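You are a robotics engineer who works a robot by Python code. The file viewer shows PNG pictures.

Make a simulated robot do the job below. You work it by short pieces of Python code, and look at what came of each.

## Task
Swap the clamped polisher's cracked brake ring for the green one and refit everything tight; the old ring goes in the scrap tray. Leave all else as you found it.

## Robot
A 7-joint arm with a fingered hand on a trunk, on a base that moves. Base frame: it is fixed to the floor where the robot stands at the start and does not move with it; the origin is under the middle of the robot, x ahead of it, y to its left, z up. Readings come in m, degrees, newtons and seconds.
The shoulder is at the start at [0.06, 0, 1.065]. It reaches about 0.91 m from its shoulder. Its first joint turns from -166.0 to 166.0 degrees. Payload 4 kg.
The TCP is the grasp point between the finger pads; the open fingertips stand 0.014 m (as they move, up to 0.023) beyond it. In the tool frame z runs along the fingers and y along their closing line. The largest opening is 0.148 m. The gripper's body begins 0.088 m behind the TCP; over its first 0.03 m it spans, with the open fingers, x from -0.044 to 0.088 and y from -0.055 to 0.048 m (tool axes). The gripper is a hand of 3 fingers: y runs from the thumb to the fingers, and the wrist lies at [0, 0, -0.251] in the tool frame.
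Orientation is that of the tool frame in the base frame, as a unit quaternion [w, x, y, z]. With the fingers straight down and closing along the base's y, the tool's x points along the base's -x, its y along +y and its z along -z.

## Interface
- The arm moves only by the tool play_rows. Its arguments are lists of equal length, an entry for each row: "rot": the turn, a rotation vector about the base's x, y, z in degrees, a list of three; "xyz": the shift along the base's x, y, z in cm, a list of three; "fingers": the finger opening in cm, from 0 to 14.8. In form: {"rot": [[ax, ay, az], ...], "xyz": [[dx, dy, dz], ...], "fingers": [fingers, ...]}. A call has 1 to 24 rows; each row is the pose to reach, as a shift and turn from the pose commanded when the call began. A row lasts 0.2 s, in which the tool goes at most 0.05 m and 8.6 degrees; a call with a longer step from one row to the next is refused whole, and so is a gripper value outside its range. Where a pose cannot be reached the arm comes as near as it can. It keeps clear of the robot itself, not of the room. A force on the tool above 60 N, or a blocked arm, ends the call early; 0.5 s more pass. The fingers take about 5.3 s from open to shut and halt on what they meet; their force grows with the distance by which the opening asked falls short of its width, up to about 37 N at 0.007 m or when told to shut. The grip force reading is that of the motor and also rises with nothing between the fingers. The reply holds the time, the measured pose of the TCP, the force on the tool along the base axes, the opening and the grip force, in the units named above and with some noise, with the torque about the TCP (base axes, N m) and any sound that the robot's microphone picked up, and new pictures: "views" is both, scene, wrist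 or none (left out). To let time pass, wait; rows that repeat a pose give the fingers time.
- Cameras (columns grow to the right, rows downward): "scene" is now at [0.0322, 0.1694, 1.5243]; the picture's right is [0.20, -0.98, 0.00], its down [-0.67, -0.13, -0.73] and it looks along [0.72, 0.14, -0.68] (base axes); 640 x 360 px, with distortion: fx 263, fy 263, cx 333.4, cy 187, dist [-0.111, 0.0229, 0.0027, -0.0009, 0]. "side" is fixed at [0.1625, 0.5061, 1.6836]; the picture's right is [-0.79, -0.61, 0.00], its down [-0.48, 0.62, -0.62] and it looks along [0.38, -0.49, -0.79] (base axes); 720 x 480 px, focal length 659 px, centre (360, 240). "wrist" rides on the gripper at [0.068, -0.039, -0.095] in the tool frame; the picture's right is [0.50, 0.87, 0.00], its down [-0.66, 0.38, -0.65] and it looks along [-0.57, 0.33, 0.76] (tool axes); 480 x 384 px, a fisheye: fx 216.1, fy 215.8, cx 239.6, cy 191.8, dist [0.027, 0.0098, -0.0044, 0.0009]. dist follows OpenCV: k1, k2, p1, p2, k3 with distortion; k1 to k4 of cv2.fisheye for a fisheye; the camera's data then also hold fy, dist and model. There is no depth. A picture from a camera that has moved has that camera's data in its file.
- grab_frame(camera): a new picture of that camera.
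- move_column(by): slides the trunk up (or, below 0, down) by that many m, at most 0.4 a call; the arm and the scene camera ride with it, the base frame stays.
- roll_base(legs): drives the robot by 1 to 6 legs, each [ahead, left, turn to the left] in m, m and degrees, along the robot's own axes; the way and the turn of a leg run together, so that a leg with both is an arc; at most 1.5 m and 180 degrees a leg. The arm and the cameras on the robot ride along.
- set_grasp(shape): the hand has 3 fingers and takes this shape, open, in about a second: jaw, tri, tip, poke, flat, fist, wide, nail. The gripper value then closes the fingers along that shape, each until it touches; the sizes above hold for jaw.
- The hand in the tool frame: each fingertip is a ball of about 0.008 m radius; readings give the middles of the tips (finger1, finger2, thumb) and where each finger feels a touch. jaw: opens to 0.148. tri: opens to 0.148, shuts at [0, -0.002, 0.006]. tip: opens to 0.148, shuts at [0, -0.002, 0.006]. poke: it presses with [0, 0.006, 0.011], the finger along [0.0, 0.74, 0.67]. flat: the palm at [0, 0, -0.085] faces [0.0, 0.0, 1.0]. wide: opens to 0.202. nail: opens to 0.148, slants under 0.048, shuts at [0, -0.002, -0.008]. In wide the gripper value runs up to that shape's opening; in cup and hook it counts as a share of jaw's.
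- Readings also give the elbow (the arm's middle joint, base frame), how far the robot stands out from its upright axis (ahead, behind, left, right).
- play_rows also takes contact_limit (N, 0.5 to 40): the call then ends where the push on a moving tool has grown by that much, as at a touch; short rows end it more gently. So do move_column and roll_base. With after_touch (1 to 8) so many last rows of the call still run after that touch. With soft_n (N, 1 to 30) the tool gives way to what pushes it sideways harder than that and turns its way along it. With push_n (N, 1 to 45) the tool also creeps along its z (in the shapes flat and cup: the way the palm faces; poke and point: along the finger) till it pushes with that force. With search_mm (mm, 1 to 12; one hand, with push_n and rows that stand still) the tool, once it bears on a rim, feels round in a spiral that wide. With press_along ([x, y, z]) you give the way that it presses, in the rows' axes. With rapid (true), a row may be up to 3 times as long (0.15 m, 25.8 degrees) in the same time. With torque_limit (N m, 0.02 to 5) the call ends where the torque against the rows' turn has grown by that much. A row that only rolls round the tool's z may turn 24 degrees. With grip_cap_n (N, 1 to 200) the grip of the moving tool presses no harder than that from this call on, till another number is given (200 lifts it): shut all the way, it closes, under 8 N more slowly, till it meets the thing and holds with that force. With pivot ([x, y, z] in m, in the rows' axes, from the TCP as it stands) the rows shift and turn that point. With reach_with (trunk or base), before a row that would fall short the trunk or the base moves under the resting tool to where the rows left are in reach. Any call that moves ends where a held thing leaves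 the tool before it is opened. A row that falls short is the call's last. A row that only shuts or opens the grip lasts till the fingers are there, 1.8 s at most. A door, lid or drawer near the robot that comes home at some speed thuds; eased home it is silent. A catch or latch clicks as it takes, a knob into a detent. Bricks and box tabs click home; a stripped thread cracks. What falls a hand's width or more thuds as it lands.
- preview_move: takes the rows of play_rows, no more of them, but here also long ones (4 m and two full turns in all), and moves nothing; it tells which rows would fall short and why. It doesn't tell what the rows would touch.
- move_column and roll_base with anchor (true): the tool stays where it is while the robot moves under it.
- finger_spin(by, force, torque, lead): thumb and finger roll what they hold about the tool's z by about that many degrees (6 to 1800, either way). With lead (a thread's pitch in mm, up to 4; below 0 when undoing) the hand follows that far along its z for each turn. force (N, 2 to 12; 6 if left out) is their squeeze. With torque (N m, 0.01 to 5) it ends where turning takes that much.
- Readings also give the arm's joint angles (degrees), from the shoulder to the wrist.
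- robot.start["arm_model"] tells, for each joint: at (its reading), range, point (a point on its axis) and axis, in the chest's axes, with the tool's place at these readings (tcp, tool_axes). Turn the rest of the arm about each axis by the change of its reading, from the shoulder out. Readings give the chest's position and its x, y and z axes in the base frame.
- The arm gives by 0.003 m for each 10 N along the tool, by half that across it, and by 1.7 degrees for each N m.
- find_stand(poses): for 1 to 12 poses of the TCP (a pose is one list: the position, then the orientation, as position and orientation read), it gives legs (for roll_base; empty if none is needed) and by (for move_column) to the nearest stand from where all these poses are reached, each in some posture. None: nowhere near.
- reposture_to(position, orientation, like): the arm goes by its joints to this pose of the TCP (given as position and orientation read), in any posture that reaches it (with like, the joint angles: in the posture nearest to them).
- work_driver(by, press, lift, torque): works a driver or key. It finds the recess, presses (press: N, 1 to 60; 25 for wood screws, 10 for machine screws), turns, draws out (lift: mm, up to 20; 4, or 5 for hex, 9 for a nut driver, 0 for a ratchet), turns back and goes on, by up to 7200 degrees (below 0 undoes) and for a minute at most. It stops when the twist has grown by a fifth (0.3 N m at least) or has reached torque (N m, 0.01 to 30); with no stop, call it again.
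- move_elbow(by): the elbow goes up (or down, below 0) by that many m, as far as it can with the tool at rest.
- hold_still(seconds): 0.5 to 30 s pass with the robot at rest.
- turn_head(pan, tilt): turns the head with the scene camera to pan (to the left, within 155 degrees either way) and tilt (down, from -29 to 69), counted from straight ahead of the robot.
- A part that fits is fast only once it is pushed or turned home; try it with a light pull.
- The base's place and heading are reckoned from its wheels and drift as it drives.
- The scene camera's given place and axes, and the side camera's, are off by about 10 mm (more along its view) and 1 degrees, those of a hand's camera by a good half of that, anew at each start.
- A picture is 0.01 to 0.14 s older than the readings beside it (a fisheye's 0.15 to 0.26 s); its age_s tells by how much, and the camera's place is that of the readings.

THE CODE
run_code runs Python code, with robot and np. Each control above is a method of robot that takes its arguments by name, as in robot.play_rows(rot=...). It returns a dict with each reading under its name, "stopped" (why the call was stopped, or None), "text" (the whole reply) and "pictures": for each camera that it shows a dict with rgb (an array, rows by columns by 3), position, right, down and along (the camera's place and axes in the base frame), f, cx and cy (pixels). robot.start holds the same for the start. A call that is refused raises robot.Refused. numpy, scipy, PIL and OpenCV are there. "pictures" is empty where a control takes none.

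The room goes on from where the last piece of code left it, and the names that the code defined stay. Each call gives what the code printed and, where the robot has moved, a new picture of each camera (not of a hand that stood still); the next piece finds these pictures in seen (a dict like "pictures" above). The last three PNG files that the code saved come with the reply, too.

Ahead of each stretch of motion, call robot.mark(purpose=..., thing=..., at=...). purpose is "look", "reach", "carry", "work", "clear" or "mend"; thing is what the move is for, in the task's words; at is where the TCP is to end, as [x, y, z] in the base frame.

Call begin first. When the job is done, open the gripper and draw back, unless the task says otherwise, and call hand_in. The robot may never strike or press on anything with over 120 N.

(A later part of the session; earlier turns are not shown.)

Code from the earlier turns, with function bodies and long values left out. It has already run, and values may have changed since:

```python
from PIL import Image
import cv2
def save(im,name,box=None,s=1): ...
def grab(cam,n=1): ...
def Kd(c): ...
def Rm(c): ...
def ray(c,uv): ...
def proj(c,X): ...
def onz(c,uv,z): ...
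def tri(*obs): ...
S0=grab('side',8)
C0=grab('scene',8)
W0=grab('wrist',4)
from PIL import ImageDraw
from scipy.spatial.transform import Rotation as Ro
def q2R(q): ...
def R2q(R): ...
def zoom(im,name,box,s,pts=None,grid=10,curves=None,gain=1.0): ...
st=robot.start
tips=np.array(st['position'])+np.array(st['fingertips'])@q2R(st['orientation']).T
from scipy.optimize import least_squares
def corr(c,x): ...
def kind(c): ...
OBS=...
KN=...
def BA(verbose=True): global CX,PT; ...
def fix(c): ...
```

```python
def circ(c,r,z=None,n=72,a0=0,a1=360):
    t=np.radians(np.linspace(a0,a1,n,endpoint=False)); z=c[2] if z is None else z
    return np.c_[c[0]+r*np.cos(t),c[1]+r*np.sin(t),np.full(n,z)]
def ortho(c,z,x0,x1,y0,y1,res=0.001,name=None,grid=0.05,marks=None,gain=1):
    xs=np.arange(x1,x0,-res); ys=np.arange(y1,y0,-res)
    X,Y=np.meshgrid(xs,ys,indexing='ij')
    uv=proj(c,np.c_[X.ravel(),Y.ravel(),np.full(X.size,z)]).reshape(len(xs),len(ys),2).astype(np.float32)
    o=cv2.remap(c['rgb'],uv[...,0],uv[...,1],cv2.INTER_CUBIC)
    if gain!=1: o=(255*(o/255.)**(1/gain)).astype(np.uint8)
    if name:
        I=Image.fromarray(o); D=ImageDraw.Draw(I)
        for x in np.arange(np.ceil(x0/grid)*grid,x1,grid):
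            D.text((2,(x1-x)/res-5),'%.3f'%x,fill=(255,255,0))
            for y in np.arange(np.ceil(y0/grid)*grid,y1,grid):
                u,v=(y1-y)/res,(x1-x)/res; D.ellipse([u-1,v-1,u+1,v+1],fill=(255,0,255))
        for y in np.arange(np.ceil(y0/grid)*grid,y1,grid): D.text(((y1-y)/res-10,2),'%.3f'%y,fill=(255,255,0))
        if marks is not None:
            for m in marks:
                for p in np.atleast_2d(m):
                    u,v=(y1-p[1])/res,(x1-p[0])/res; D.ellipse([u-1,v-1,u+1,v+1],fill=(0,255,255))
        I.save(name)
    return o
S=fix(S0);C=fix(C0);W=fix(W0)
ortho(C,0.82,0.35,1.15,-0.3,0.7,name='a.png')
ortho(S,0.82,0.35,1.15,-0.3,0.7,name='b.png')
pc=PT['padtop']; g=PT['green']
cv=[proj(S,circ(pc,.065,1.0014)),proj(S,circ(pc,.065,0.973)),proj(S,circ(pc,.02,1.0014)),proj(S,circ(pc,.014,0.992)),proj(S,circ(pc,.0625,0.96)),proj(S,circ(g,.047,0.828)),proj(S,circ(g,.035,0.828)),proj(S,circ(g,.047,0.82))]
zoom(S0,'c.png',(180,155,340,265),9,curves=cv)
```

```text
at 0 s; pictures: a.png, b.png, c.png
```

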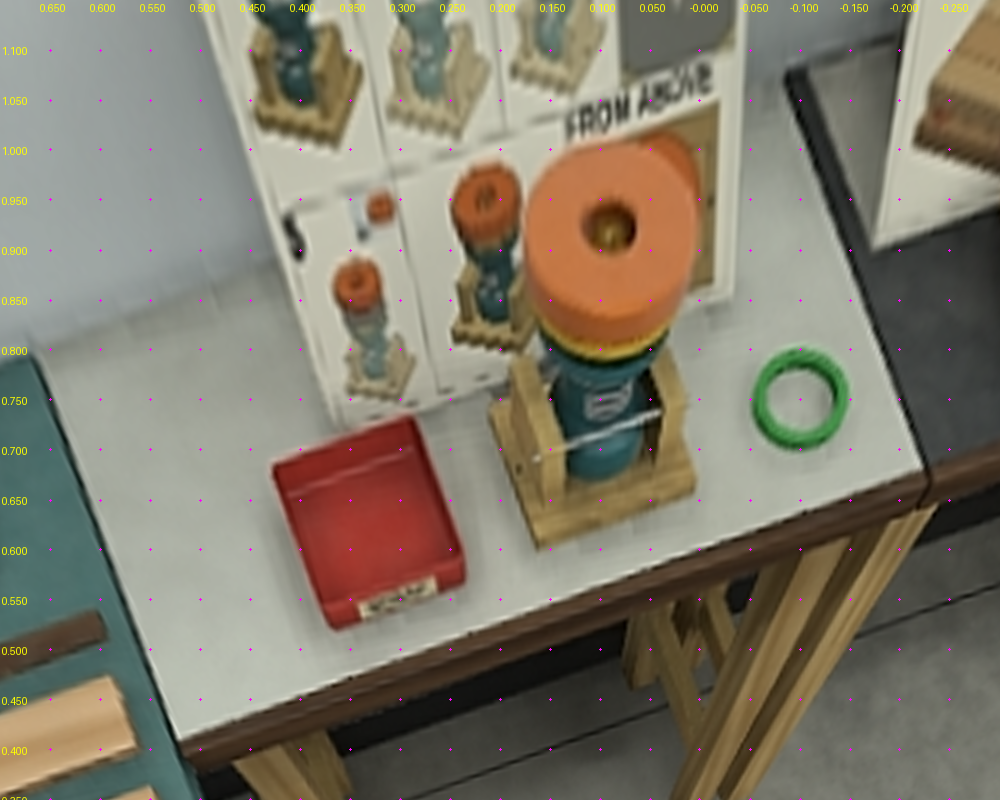

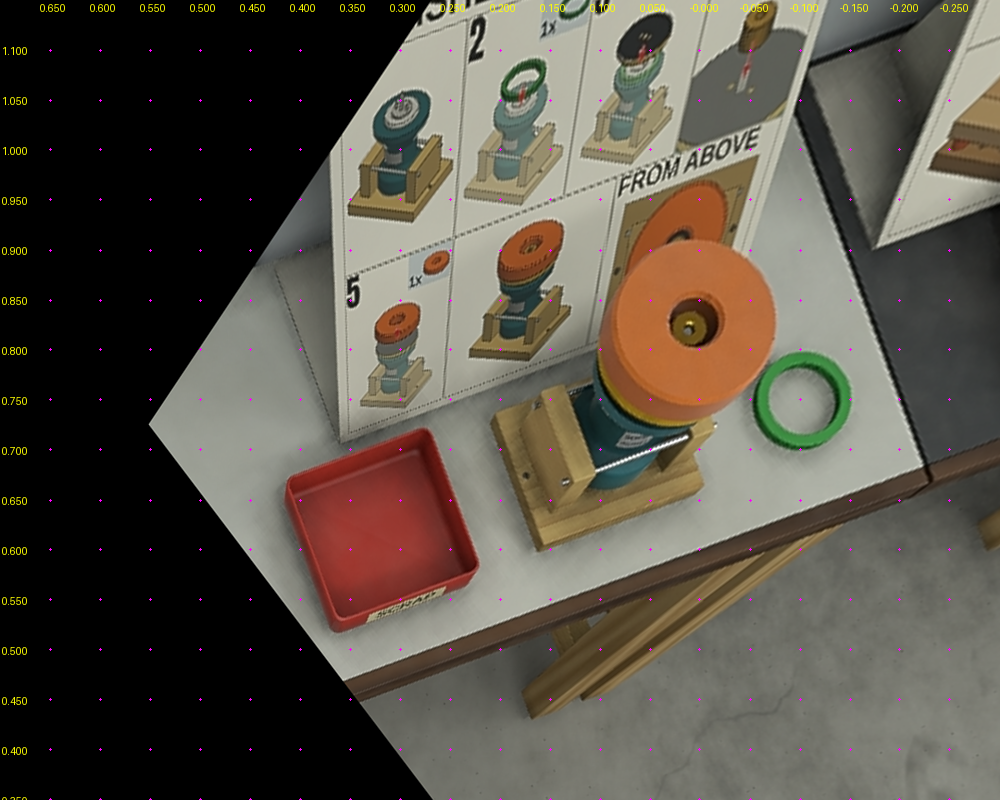

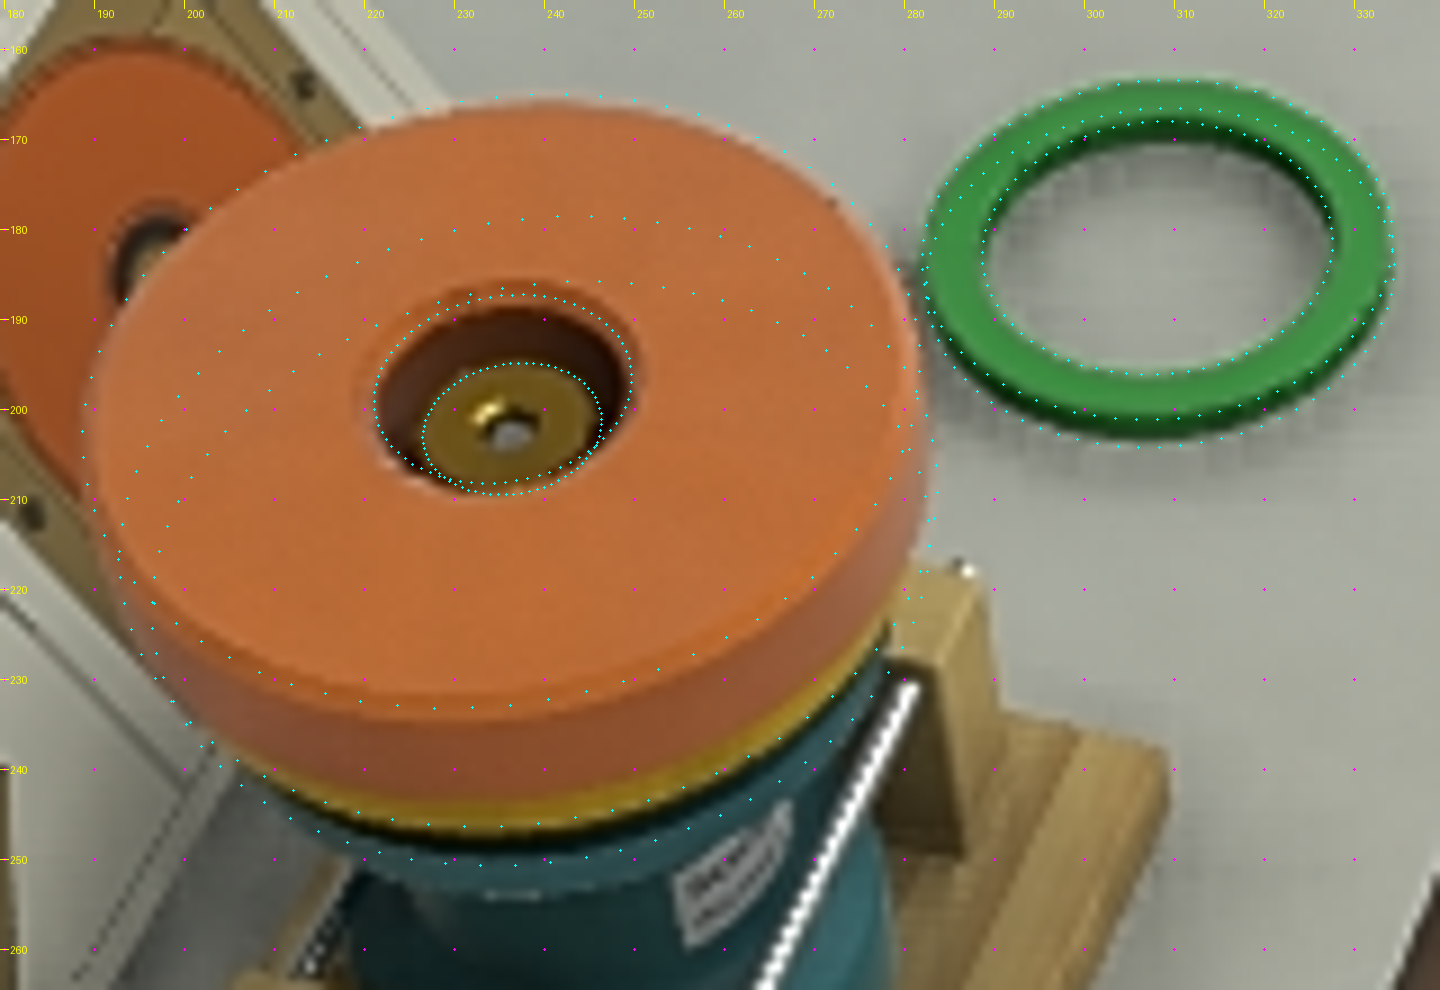

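```python
th=np.radians(20.1); U=np.array([np.cos(th),np.sin(th),0]); V=np.array([-np.sin(th),np.cos(th),0])
def uv(p): p=np.array(p); return np.round([p@U,p@V,p[2]],4)
def B(u,v,z): return u*U+v*V+np.array([0,0,z])
def Rdown(yaw): return Ro.from_euler('z',yaw,degrees=True).as_matrix()@np.diag([-1.,1,-1])
print(uv(onz(S,(357,389),0)[0]),uv(onz(C,(292,327),0)[0]),uv(onz(C,(413,307),0)[0]))
zoom(C0,'a.png',(150,200,480,360),4,grid=20)
q=R2q(Rdown(20))
poses=[list(map(float,p))+q for p in [B(.686,-.135,1.08),B(.686,-.135,.96),B(.667,-.348,.84),B(.80,.265,.84),B(.645,.265,.84),B(.80,.265,1.0),B(.685,.096,.86)]]
print(robot.find_stand(poses=poses)['text'])
for p in [(241,302),(244,262),(254,168),(0,325)]: print(uv(onz(C,p,.82)[0]))
```

```text
[ 0.5913 -0.374   0.    ] [0.5924 0.296  0.    ] [ 0.5978 -0.3979  0.    ]
legs: [[0.225, 0.15, 0.0]]
by: 0.0
[0.397  0.3478 0.82  ]
[0.5202 0.3496 0.82  ]
[0.966  0.3504 0.82  ]
[0.4043 1.0044 0.82  ]
at 0 s; pictures: scene, wrist, side, a.png
```

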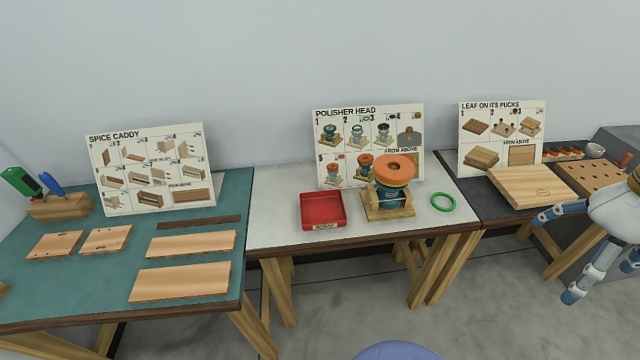

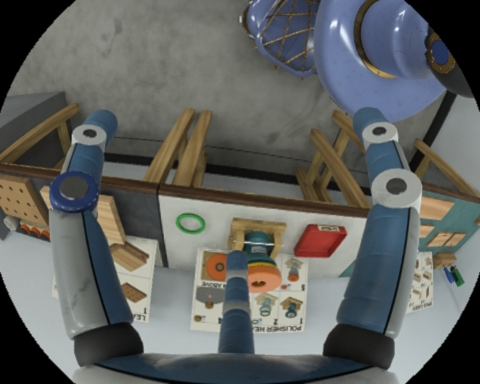

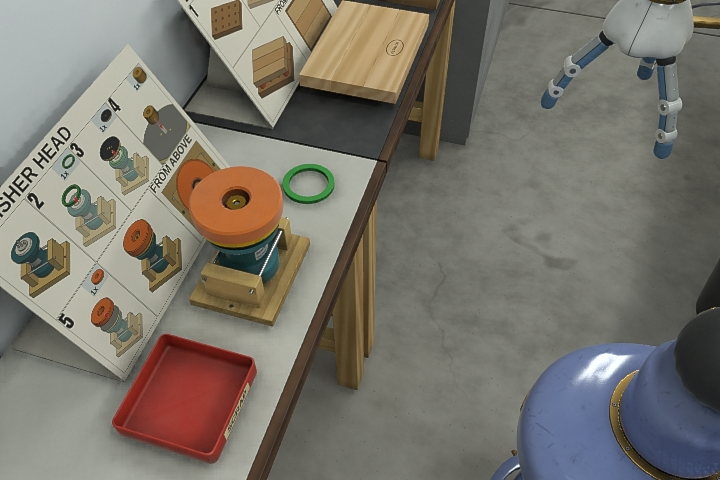

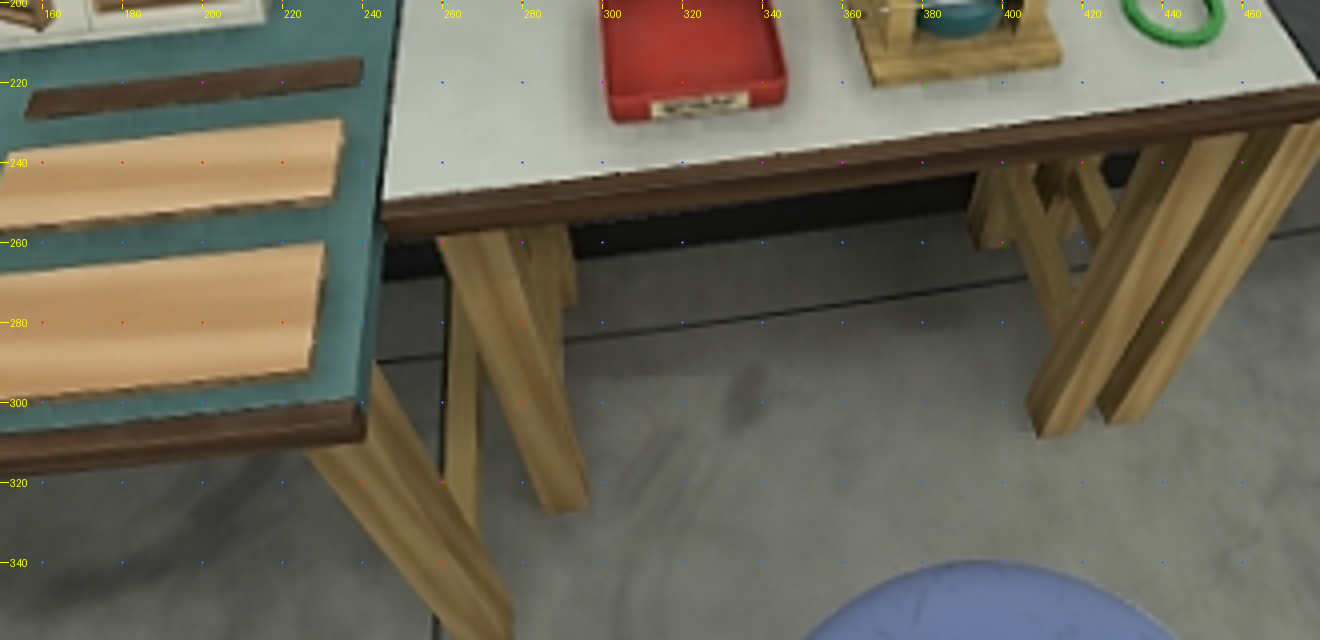

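```python
robot.mark(purpose="reach",thing="polisher",at=[0.577,0.022,1.175])
r=robot.roll_base(legs=[[0.2475,0.0436,20]])
print(r['text'])
```

```text
time: 2.6
position: [0.5724, 0.0304, 1.1754]
orientation: [-0.001, -0.182, 0.983, 0.0]
ft_force: [-0.7, -0.9, -0.3]
torque: [0.0, 0.0, 0.0]
opening: 0.148
gripper_force: 0.1
shape: jaw
fingertips: [[0.0704, 0.0413, 0.0059], [-0.0703, 0.0409, 0.0056], [0.0004, -0.0815, 0.0058]]
joint angles: [-47.8, -29.7, -55.2, 103.0, -24.1, 94.6, -95.6]
elbow: [0.2607, -0.0411, 1.3644]
trunk travel left (down, up): [-0.5, 0.09]
robot x, y, heading: [0.2323, 0.0856, 20.8]
stands out: [0.381, 0.338, 0.338, 0.314]
chest position: [0.231, 0.088, 1.0643]
chest axes: [[0.9328, 0.3604, 0.0002], [-0.3604, 0.9328, 0.0], [-0.0001, -0.0001, 1.0]]
head pan, tilt: [11.3, 42.9]
at 3 s; pictures: scene, wrist, side
```

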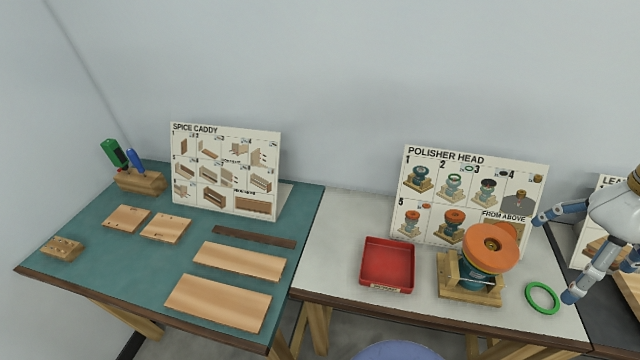

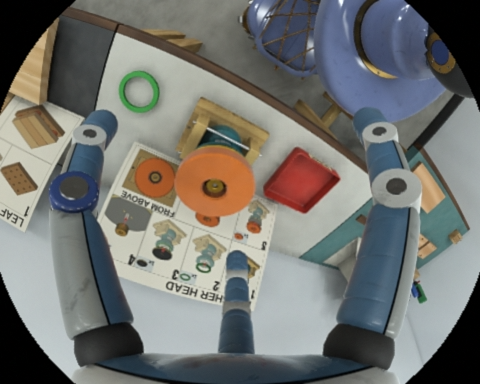

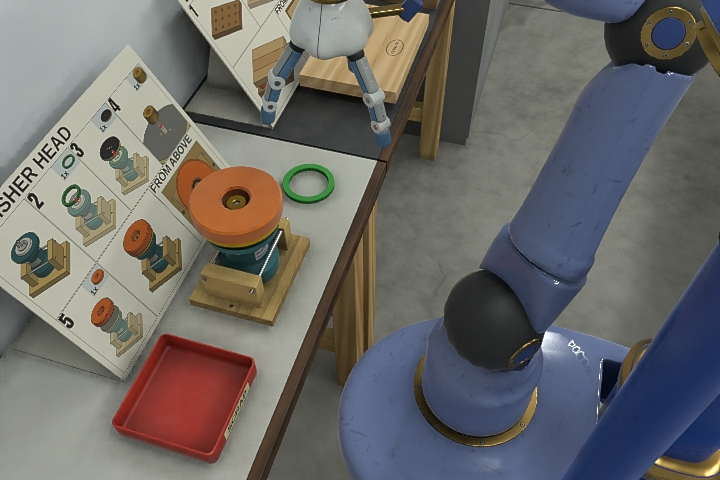

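```python
S1=grab('side',6); C1=grab('scene',6); W1=grab('wrist',6)
def state():
    r=robot.grab_frame(camera='wrist'); return r
st1=state(); print(st1['text'])
def tipsof(s): return np.array(s['position'])+np.array(s['fingertips'])@q2R(s['orientation']).T
tips1=tipsof(r)
zoom(S1,'a.png',(240,60,420,170),7,proj(fix(S1),tips1))
zoom(C1,'b.png',(350,130,640,355),5,proj(fix(C1),np.r_[tips1,list(PT.values())]))
zoom(W1,'c.png',(70,15,350,315),5,proj(fix(W1),list(PT.values())))
```

```text
taken
at 3 s; pictures: a.png, b.png, c.png
```

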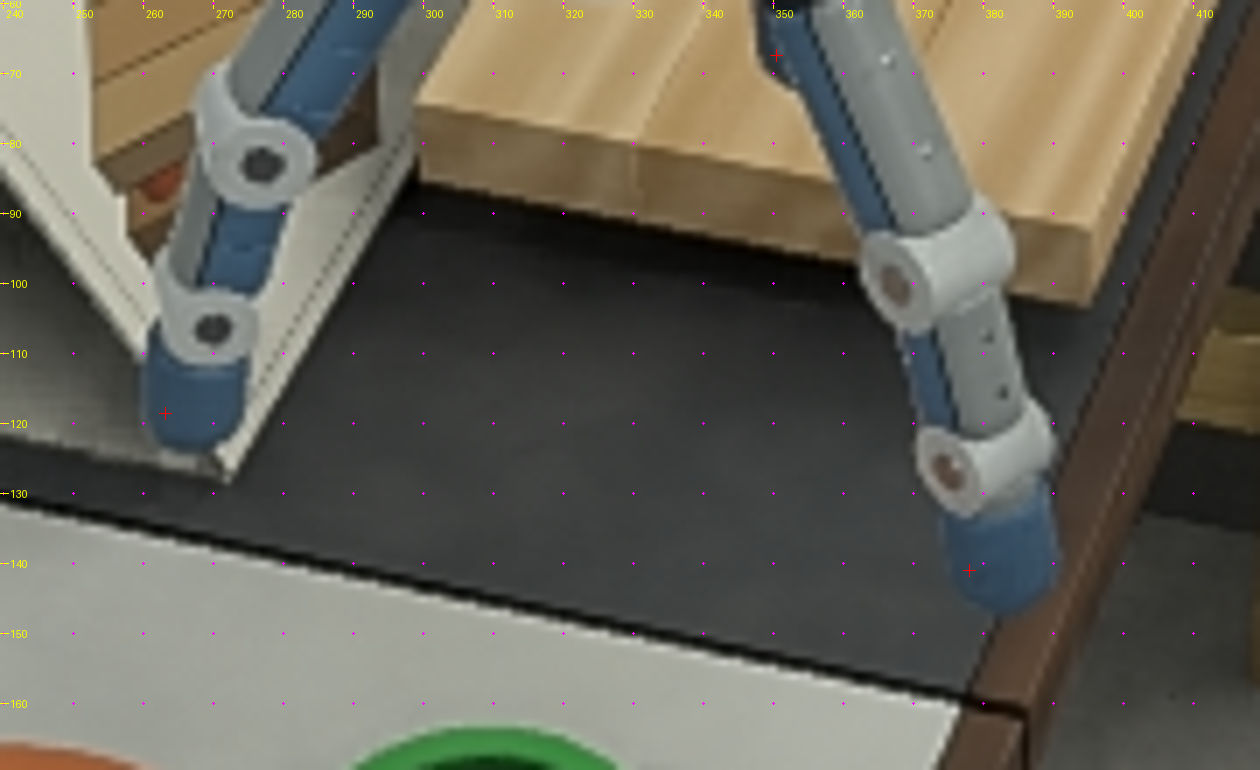

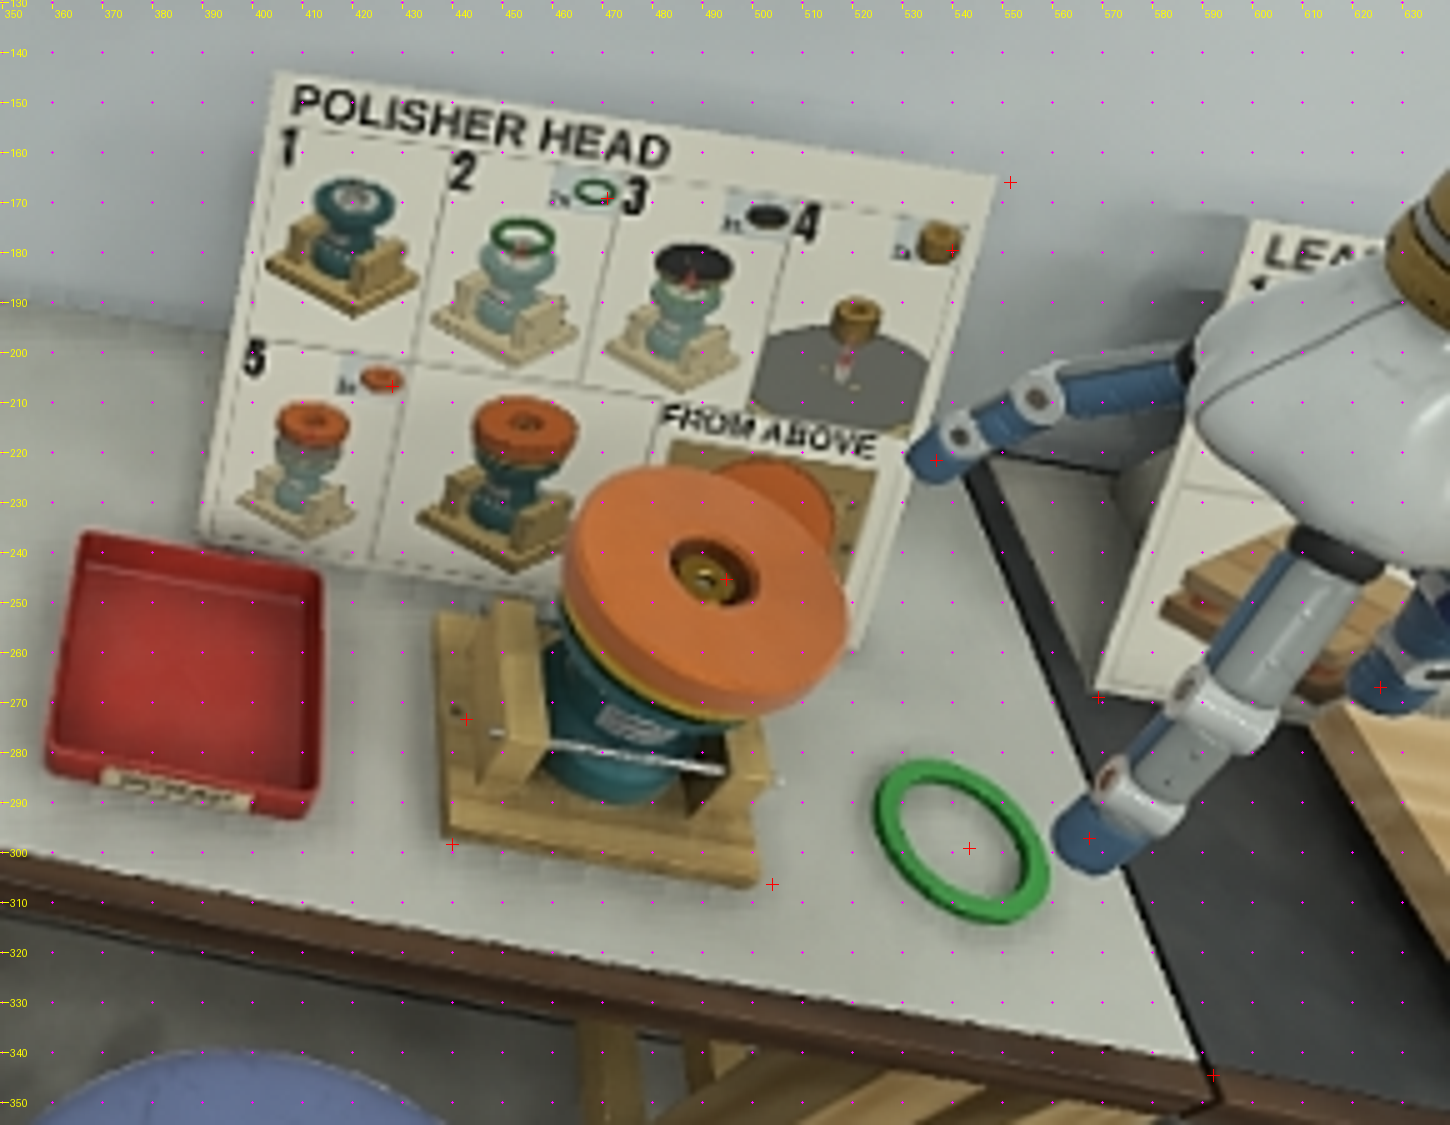

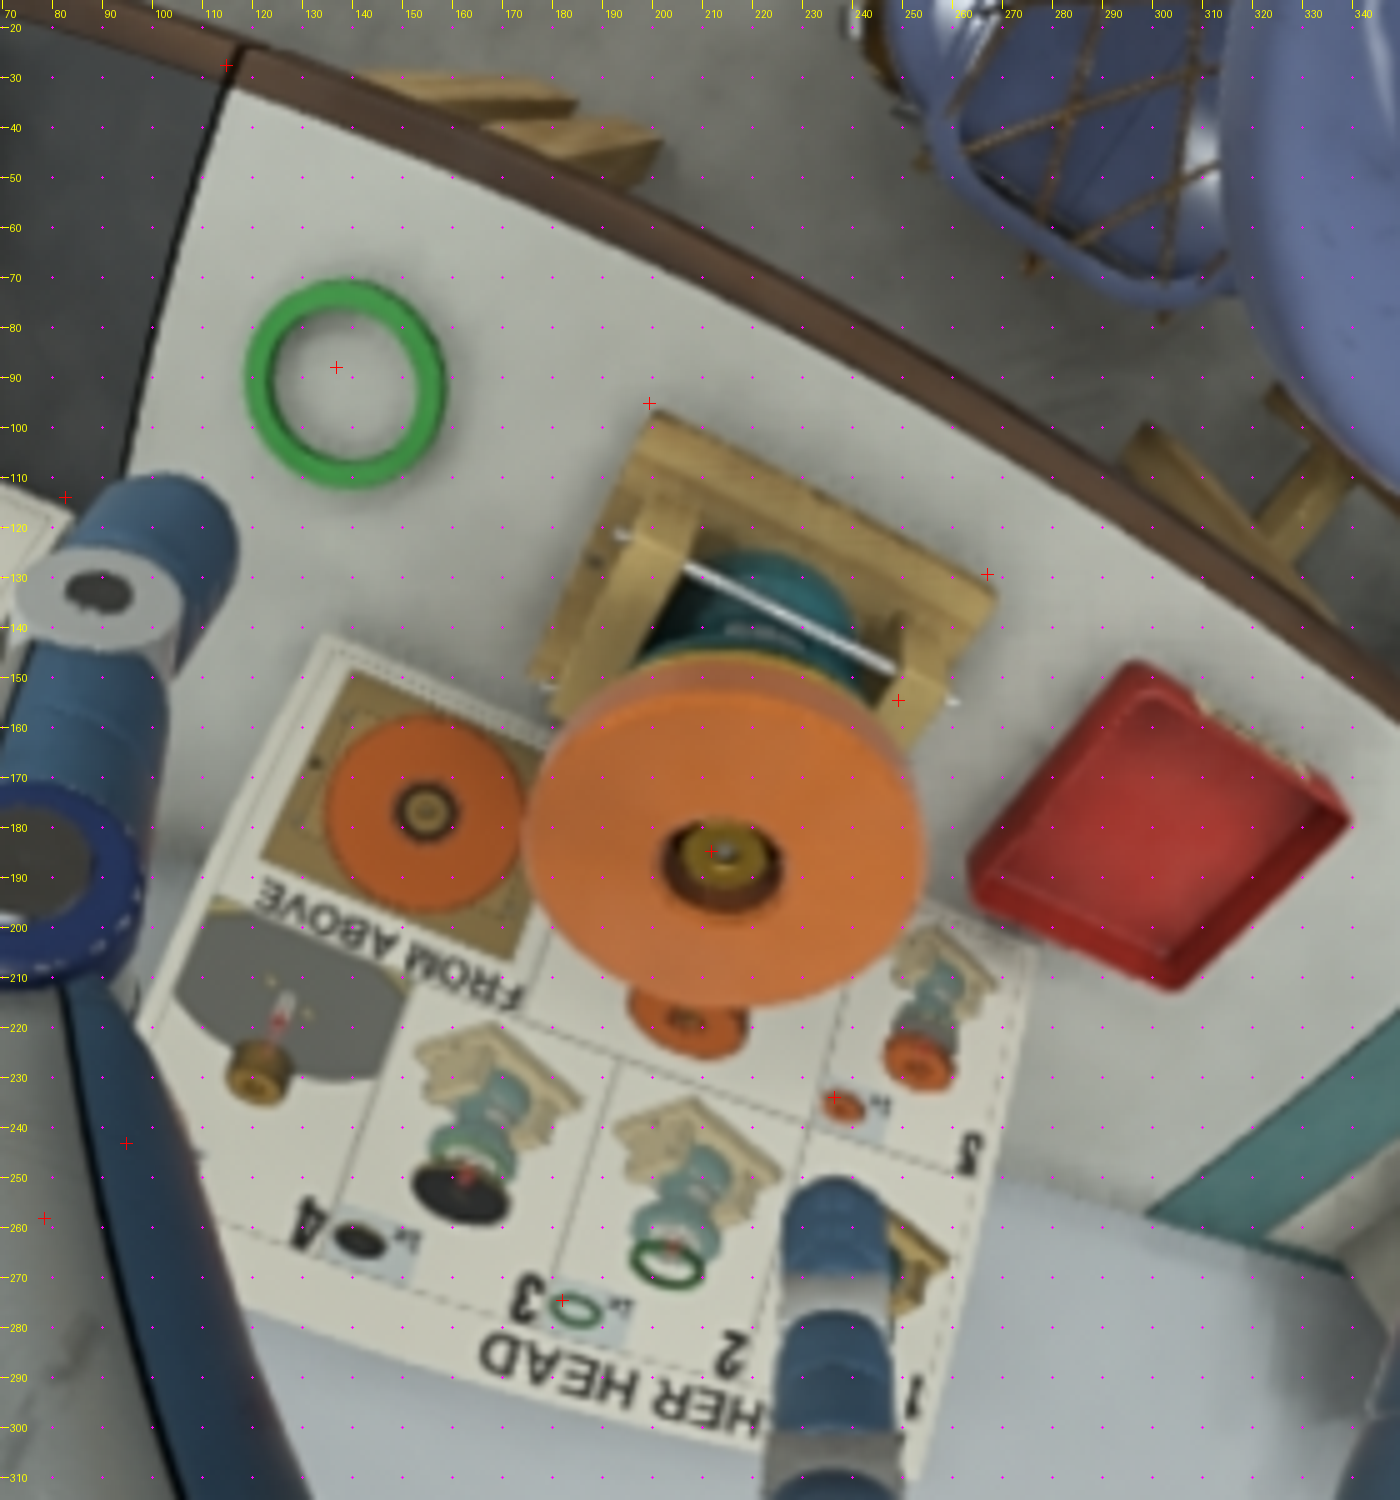

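```python
def zp(box,s): return lambda x,y:(box[0]+x/s-.5,box[1]+y/s-.5)
fc=zp((350,130),5); fw=zp((70,15),5); fs=zp((240,60),7)
OBS['cardTR']+=[(C1,fc(996,177))]
OBS['nuticon']+=[(C1,fc(940,243))]
OBS['padicon']+=[(C1,fc(381,379)),(W1,fw(843,1106))]
OBS['ringicon']+=[(C1,fc(595,191)),(W1,fw(575,1310))]
OBS['green']+=[(C1,fc(962,841)),(W1,fw(346,384))]
OBS['T_corner']+=[(C1,fc(1199,1062)),(W1,fw(234,87))]
OBS['T_leafBL']+=[(C1,fc(1093,689)),(W1,fw(75,512))]
OBS['T_boardFL']+=[(C1,fc(443,838)),(W1,fw(995,590))]
OBS['padtop']+=[(C1,fc(714,572)),(W1,fw(723,866))]
OBS['screw']+=[(C1,fc(457,711))]
OBS['nuttop']=[(S0,(236.4,202.2)),(C1,fc(706,578)),(W1,fw(724,857))]
del OBS['boardFR']
KN1=[(S1,tips1[0],fs(1003,563)),(S1,tips1[1],fs(193,403)),
(C1,tips1[0],(568.3,296.3)),(C1,tips1[1],(536.5,221.2)),(C1,tips1[2],(626.5,266)),
(W1,tips1[0],(367.3,121.8)),(W1,tips1[1],(236.3,260)),(W1,tips1[2],(102.5,124.3))]
OLD={id(C0),id(W0)}
def drift(X,d):
    R=Ro.from_euler('z',d[2]).as_matrix(); o=np.array([.23,.085,0]); return (np.array(X)-o)@R.T+o+np.array([d[0],d[1],0])
def fixx(c,cx,d):
    e=corr(c,cx[kind(c)])
    if kind(c)==0 or id(c) in OLD:
        R=Ro.from_euler('z',d[2]).as_matrix()
        e['position']=drift(e['position'],d)
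        for k in('right','down','along'): e[k]=R@e[k]
    return e
def fix(c): return fixx(c,CX,DR)
DR=np.zeros(3); EXTRA=[]
def BA(verbose=True):
    global CX,PT,DR
    names=list(OBS)
    x0=np.r_[CX.ravel(),DR,np.concatenate([tri(*[(fix(c),u) for c,u in OBS[n]])[0] for n in names])]
    sg=np.r_[[.012]*3,.007,.007,.012,[.012]*3,.007,.007,.012,[.007]*3,.004,.004,.006,.01,.01,.02]
    def res(x):
        r=[x[:21]/sg]; cs={}
        def cc(c):
            if id(c) not in cs: cs[id(c)]=fixx(c,x[:18].reshape(3,6),x[18:21])
            return cs[id(c)]
        zs=[]; P={}
        for i,n in enumerate(names):
            X=x[21+3*i:24+3*i]; P[n]=X
            if n.startswith('T_'): zs.append(X[2])
            for c,u in OBS[n]: r.append((proj(cc(c),X)[0]-u)/0.5)
        for c,X,u in KN: r.append((proj(cc(c),drift(X,x[18:21]))[0]-u)/1.0)
        for c,X,u in KN1: r.append((proj(cc(c),X)[0]-u)/0.8)
        r.append((np.array(zs)-np.mean(zs))/0.001)
        for e in EXTRA: r.append(np.atleast_1d(e(P)))
        return np.concatenate(r)
    s=least_squares(res,x0,loss='soft_l1',x_scale=0.01)
    CX=s.x[:18].reshape(3,6); DR=s.x[18:21]; PT={n:s.x[21+3*i:24+3*i] for i,n in enumerate(names)}
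    cov=np.linalg.inv(s.jac.T@s.jac); sd=np.sqrt(np.diag(cov))
    if verbose:
        print(CX,DR, s.cost)
        for i,n in enumerate(names): print(n,PT[n],sd[21+3*i:24+3*i],np.round([proj(fix(c),PT[n])[0]-u for c,u in OBS[n]],1).tolist())
        print(np.round([proj(fix(c),X)[0]-u for c,X,u in KN1],1).tolist())
BA()
for n in PT: print(n,uv(PT[n]))
```

```text
[[-0.0126  0.0001 -0.0106 -0.0001 -0.0082  0.006 ]
 [ 0.0092  0.0045  0.0034  0.006   0.0138  0.0039]
 [-0.0121  0.0024 -0.0082  0.0036 -0.0002  0.0023]] [0.0021 0.0058 0.005 ] 25.617154446916565
cardTR [0.9868 0.0293 1.0854] [0.0036 0.0019 0.0025] [[0.1, 0.1], [-0.5, -0.1], [-0.1, -0.2], [0.1, -0.4]]
nuticon [0.9587 0.0427 1.0484] [0.0035 0.0018 0.0025] [[-0.0, -0.1], [0.1, 0.3], [0.1, 0.0], [-0.1, -0.1]]
padicon [0.7947 0.3005 0.9333] [0.0026 0.0019 0.0025] [[-0.0, 0.2], [0.2, 0.1], [0.1, 0.2], [0.2, 0.2], [-0.1, 0.2]]
ringicon [0.8898 0.2298 1.0472] [0.0027 0.0017 0.002 ] [[-0.0, 0.0], [-0.1, -0.1], [0.1, 0.1], [0.1, 0.1], [-0.0, -0.1]]
green [ 0.7458 -0.0902  0.8266] [0.0026 0.0017 0.0034] [[0.2, 0.0], [0.1, 0.1], [0.0, 0.1], [-0.4, -0.3], [-0.2, -0.0]]
T_corner [ 0.6842 -0.2145  0.8225] [0.0023 0.0022 0.0031] [[-0.1, -0.0], [-0.2, -0.2], [0.4, 0.3], [0.4, 0.1], [0.0, -0.3]]
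T_leafBL [ 0.8999 -0.1632  0.8234] [0.0037 0.0024 0.0032] [[-0.1, -0.1], [0.4, 0.1], [-0.2, -0.3], [-0.8, 0.0], [0.0, 0.1]]
T_boardFL [0.5992 0.1697 0.8232] [0.0018 0.0014 0.003 ] [[0.1, 0.1], [-0.4, 0.0], [0.0, 0.3], [-0.0, -0.2], [-0.4, -0.4]]
padtop [0.6904 0.1149 1.0027] [0.0015 0.001  0.0018] [[0.2, 0.4], [0.6, 0.1], [0.0, 0.0], [0.0, -0.2], [-0.1, 0.4]]
leafc [ 0.7279 -0.332   0.8841] [0.0044 0.0051 0.0053] [[-0.0, 0.1], [0.1, -0.1]]
stamp [ 0.8194 -0.4567  0.8772] [0.0057 0.0069 0.0061] [[0.0, -0.0], [-0.0, 0.0]]
screw [0.6642 0.1878 0.842 ] [0.003  0.0018 0.0044] [[-0.1, -0.1], [-0.1, 0.0], [-0.1, 0.2]]
nuttop [0.6906 0.1157 0.9951] [0.0017 0.0011 0.002 ] [[-0.4, -0.4], [-0.0, 0.2], [0.3, -0.4]]
[[-0.3, -0.5], [0.4, -0.3], [-0.4, 0.7], [0.2, -0.1], [-0.3, 0.4], [1.7, 0.3], [1.3, -0.9], [0.4, -0.9]]
cardTR [ 0.9368 -0.3116  1.0854]
nuticon [ 0.915  -0.2894  1.0484]
padicon [0.8496 0.0091 0.9333]
ringicon [ 0.9146 -0.09    1.0472]
green [ 0.6693 -0.341   0.8266]
T_corner [ 0.5688 -0.4366  0.8225]
T_leafBL [ 0.789  -0.4625  0.8234]
T_boardFL [ 0.621  -0.0466  0.8232]
padtop [ 0.6878 -0.1294  1.0027]
leafc [ 0.5694 -0.5619  0.8841]
stamp [ 0.6126 -0.7105  0.8772]
screw [ 0.6883 -0.0519  0.842 ]
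nuttop [ 0.6883 -0.1287  0.9951]
at 3 s; pictures: none, as the robot has not moved
```

```python
CAMT=np.array([0.068,-0.039,-0.095])
G={'p':np.array(r['position']),'R':q2R(r['orientation']),'f':14.8,'last':r}
def show(r,extra=()):
    for k in ('stopped','position','orientation','ft_force','torque','opening','gripper_force','fingertips')+tuple(extra): print(k,r.get(k),end='; ')
    print()
    std=('time','position','orientation','ft_force','torque','opening','gripper_force','shape','fingertips','joint angles','elbow','trunk travel','robot x','stands out','chest','head pan')
    for l in r['text'].split('\n'):
        if not l.startswith(std): print('  >>',l)
def plan(wps,R=None,f=None,vmax=0.04,n=None,blend=0.04,fspan=(0,1),rspan=(0,1)):
    P=[G['p']]+[np.array(w,float) for w in wps]
    pts=[P[0]]
    for i in range(1,len(P)-1):
        a,b,c=P[i-1],P[i],P[i+1]
        d1=min(blend,np.linalg.norm(b-a)/2); d2=min(blend,np.linalg.norm(c-b)/2)
        s=b+(a-b)/np.linalg.norm(a-b)*d1; e=b+(c-b)/np.linalg.norm(c-b)*d2
        for t in np.linspace(0,1,12): pts.append((1-t)**2*s+2*t*(1-t)*b+t*t*e)
    pts.append(P[-1]); pts=np.array(pts)
    L=np.r_[0,np.cumsum(np.linalg.norm(np.diff(pts,axis=0),axis=1))]
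    rv=np.zeros(3) if R is None else np.degrees(Ro.from_matrix(R@G['R'].T).as_rotvec())
    def prof(n):
        w=np.minimum(np.minimum(np.arange(n)+.6,n-np.arange(n)-.4)/2.6,1); return np.cumsum(w)/w.sum(), w.max()/w.sum()
    if n is None:
        n=1
        while n<24:
            s,m=prof(n)
            if m*L[-1]<=vmax and m*np.linalg.norm(rv)/(rspan[1]-rspan[0])<=7.5: break
            n+=1
    s,m=prof(n)
    xyz=np.c_[[np.interp(s*L[-1],L,pts[:,k]) for k in range(3)]].T-G['p']
    f=G['f'] if f is None else f
    t=np.clip(((np.arange(n)+1)/n-fspan[0])/max(fspan[1]-fspan[0],1e-6),0,1)
    sr=np.clip((s-rspan[0])/(rspan[1]-rspan[0]),0,1)
    return dict(rot=(sr[:,None]*rv).tolist(),xyz=(xyz*100).tolist(),fingers=(G['f']+(f-G['f'])*t).clip(0,14.8).tolist())
def play(rows,quiet=False,sync=False,**kw):
    r=robot.play_rows(**rows,**kw)
    if r['stopped'] or sync or 'push_n' in kw or 'soft_n' in kw:
        G['p']=np.array(r['position']); 
        if 'soft_n' in kw or np.abs(rows['rot']).max()>1e-6: G['R']=q2R(r['orientation'])
    else:
        G['p']=G['p']+np.array(rows['xyz'][-1])/100; G['R']=Ro.from_rotvec(rows['rot'][-1],degrees=True).as_matrix()@G['R']
    G['f']=rows['fingers'][-1]; G['last']=r
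    if not quiet: show(r); print('  cmd',G['p'])
    return r
def go(wps,R=None,f=None,vmax=0.04,n=None,blend=0.04,fspan=(0,1),rspan=(0,1),**kw):
    return play(plan(wps,R,f,vmax,n,blend,fspan,rspan),**kw)
def mark(p,t,at): robot.mark(purpose=p,thing=t,at=[float(a) for a in at])
def grab(cam,n=1):
    ps=[robot.grab_frame(camera=cam)['pictures'][cam] for i in range(n)]
    p=dict(ps[-1]); p['rgb']=np.mean([q['rgb'] for q in ps],0).round().astype(np.uint8)
    for k in('position','right','down','along'): p[k]=np.mean([q[k] for q in ps],0)
    p['sd']=np.std([q['position'] for q in ps],0)
    return p
w=grab('wrist',5); print(w['position'],w['sd'],G['p']+G['R']@CAMT)
YAW=21.0
AX=np.array([0.6905,0.1153])
tgt=[AX[0],AX[1],1.04]
rows=plan([[AX[0]-0.01,AX[1]-0.007,1.085],tgt],Rdown(YAW))
print(robot.preview_move(**rows)['text'])
mark('reach','foam pad',tgt)
r=play(rows); print(r['joint angles'],r['elbow'],r['chest position'])
```

```text
[ 0.5249 -0.0301  1.2698] [0. 0. 0.] [ 0.5231 -0.0303  1.2705]
every row is in reach
fingertips at the last pose, as now bent (base frame): [[0.61, 0.128, 1.034], [0.743, 0.179, 1.034], [0.721, 0.039, 1.034]]
stopped None; position [0.6891, 0.1157, 1.039]; orientation [-0.001, -0.182, 0.983, 0.0]; ft_force [-0.6, -0.2, -0.3]; torque [-0.04, 0.02, 0.0]; opening 0.148; gripper_force 0.0; fingertips [[0.0704, 0.0413, 0.0059], [-0.0703, 0.0409, 0.0056], [0.0004, -0.0815, 0.0058]]; 
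  >> joints allow a turn about the tool's z of: [270.0, -120.0]
  cmd [0.6905 0.1153 1.04  ]
[-100.4, -25.1, -104.4, 104.5, -25.8, 70.9, -86.4] [0.3957, -0.004, 1.3649] [0.231, 0.0879, 1.064]
at 4 s; pictures: scene, wrist, side
```

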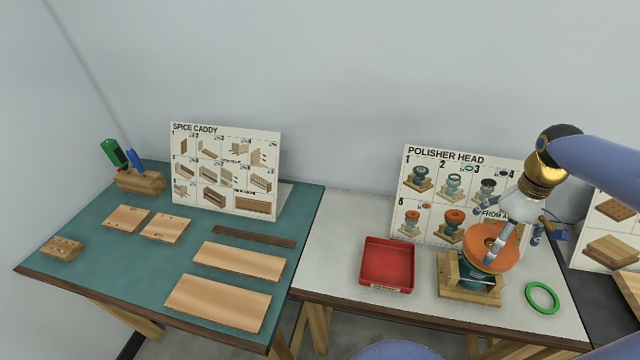

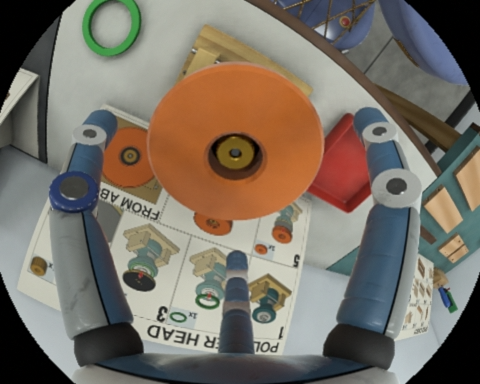

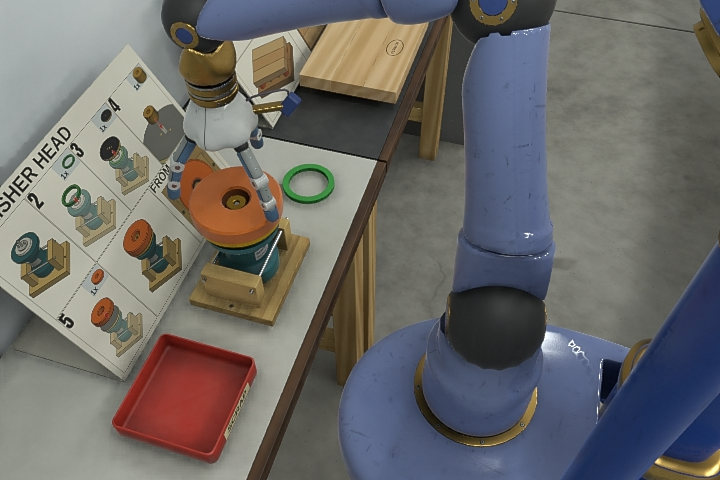

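```python
a=np.radians(30); 
rt=np.array([.5,np.sqrt(3)/2,0]); al=np.array([-np.cos(a)*.6547,np.sin(a)*.6547,.7559]); al/=np.linalg.norm(al); dn=np.cross(al,rt)
RCT=np.array([rt,dn,al]); CAMT=np.array([0.068,-0.0392,-0.095])
def tcpcam(w):
    R=Rm(w).T@RCT; Uu,_,Vt=np.linalg.svd(R); R=Uu@Vt
    return w['position']-R@CAMT,R
def pose():
    return tcpcam(grab('wrist',1))
def tilt(R): return np.degrees(Ro.from_matrix(R@Rdown(YAW).T).as_rotvec())
S2=grab('side',6); C2=grab('scene',6); W2=grab('wrist',6)
for w in (W0,W1,W2):
    p,R=tcpcam(w); print(p,tilt(R))
p,R=tcpcam(W2); tips2=p+np.array(r['fingertips'])@R.T
W=fix(W2); pc=PT['padtop']; g=PT['green']
cv=[proj(W,circ(pc,.063,1.001)),proj(W,circ(pc,.02,1.001)),proj(W,circ(PT['nuttop'],.013)),proj(W,circ(g,.046,0.83)),proj(W,circ(g,.035,0.83))]
zoom(W2,'a.png',(20,0,340,320),4,proj(W,list(PT.values())),curves=cv)
zoom(S2,'b.png',(150,120,310,270),7,proj(fix(S2),tips2))
```

```text
[ 0.299  -0.176   1.1752] [ -0.0576  -0.0486 -21.0759]
[0.5741 0.0309 1.1747] [-0.0455  0.0707  0.1134]
[0.6891 0.117  1.0393] [-0.0698  0.033   0.0785]
at 4 s; pictures: a.png, b.png
```

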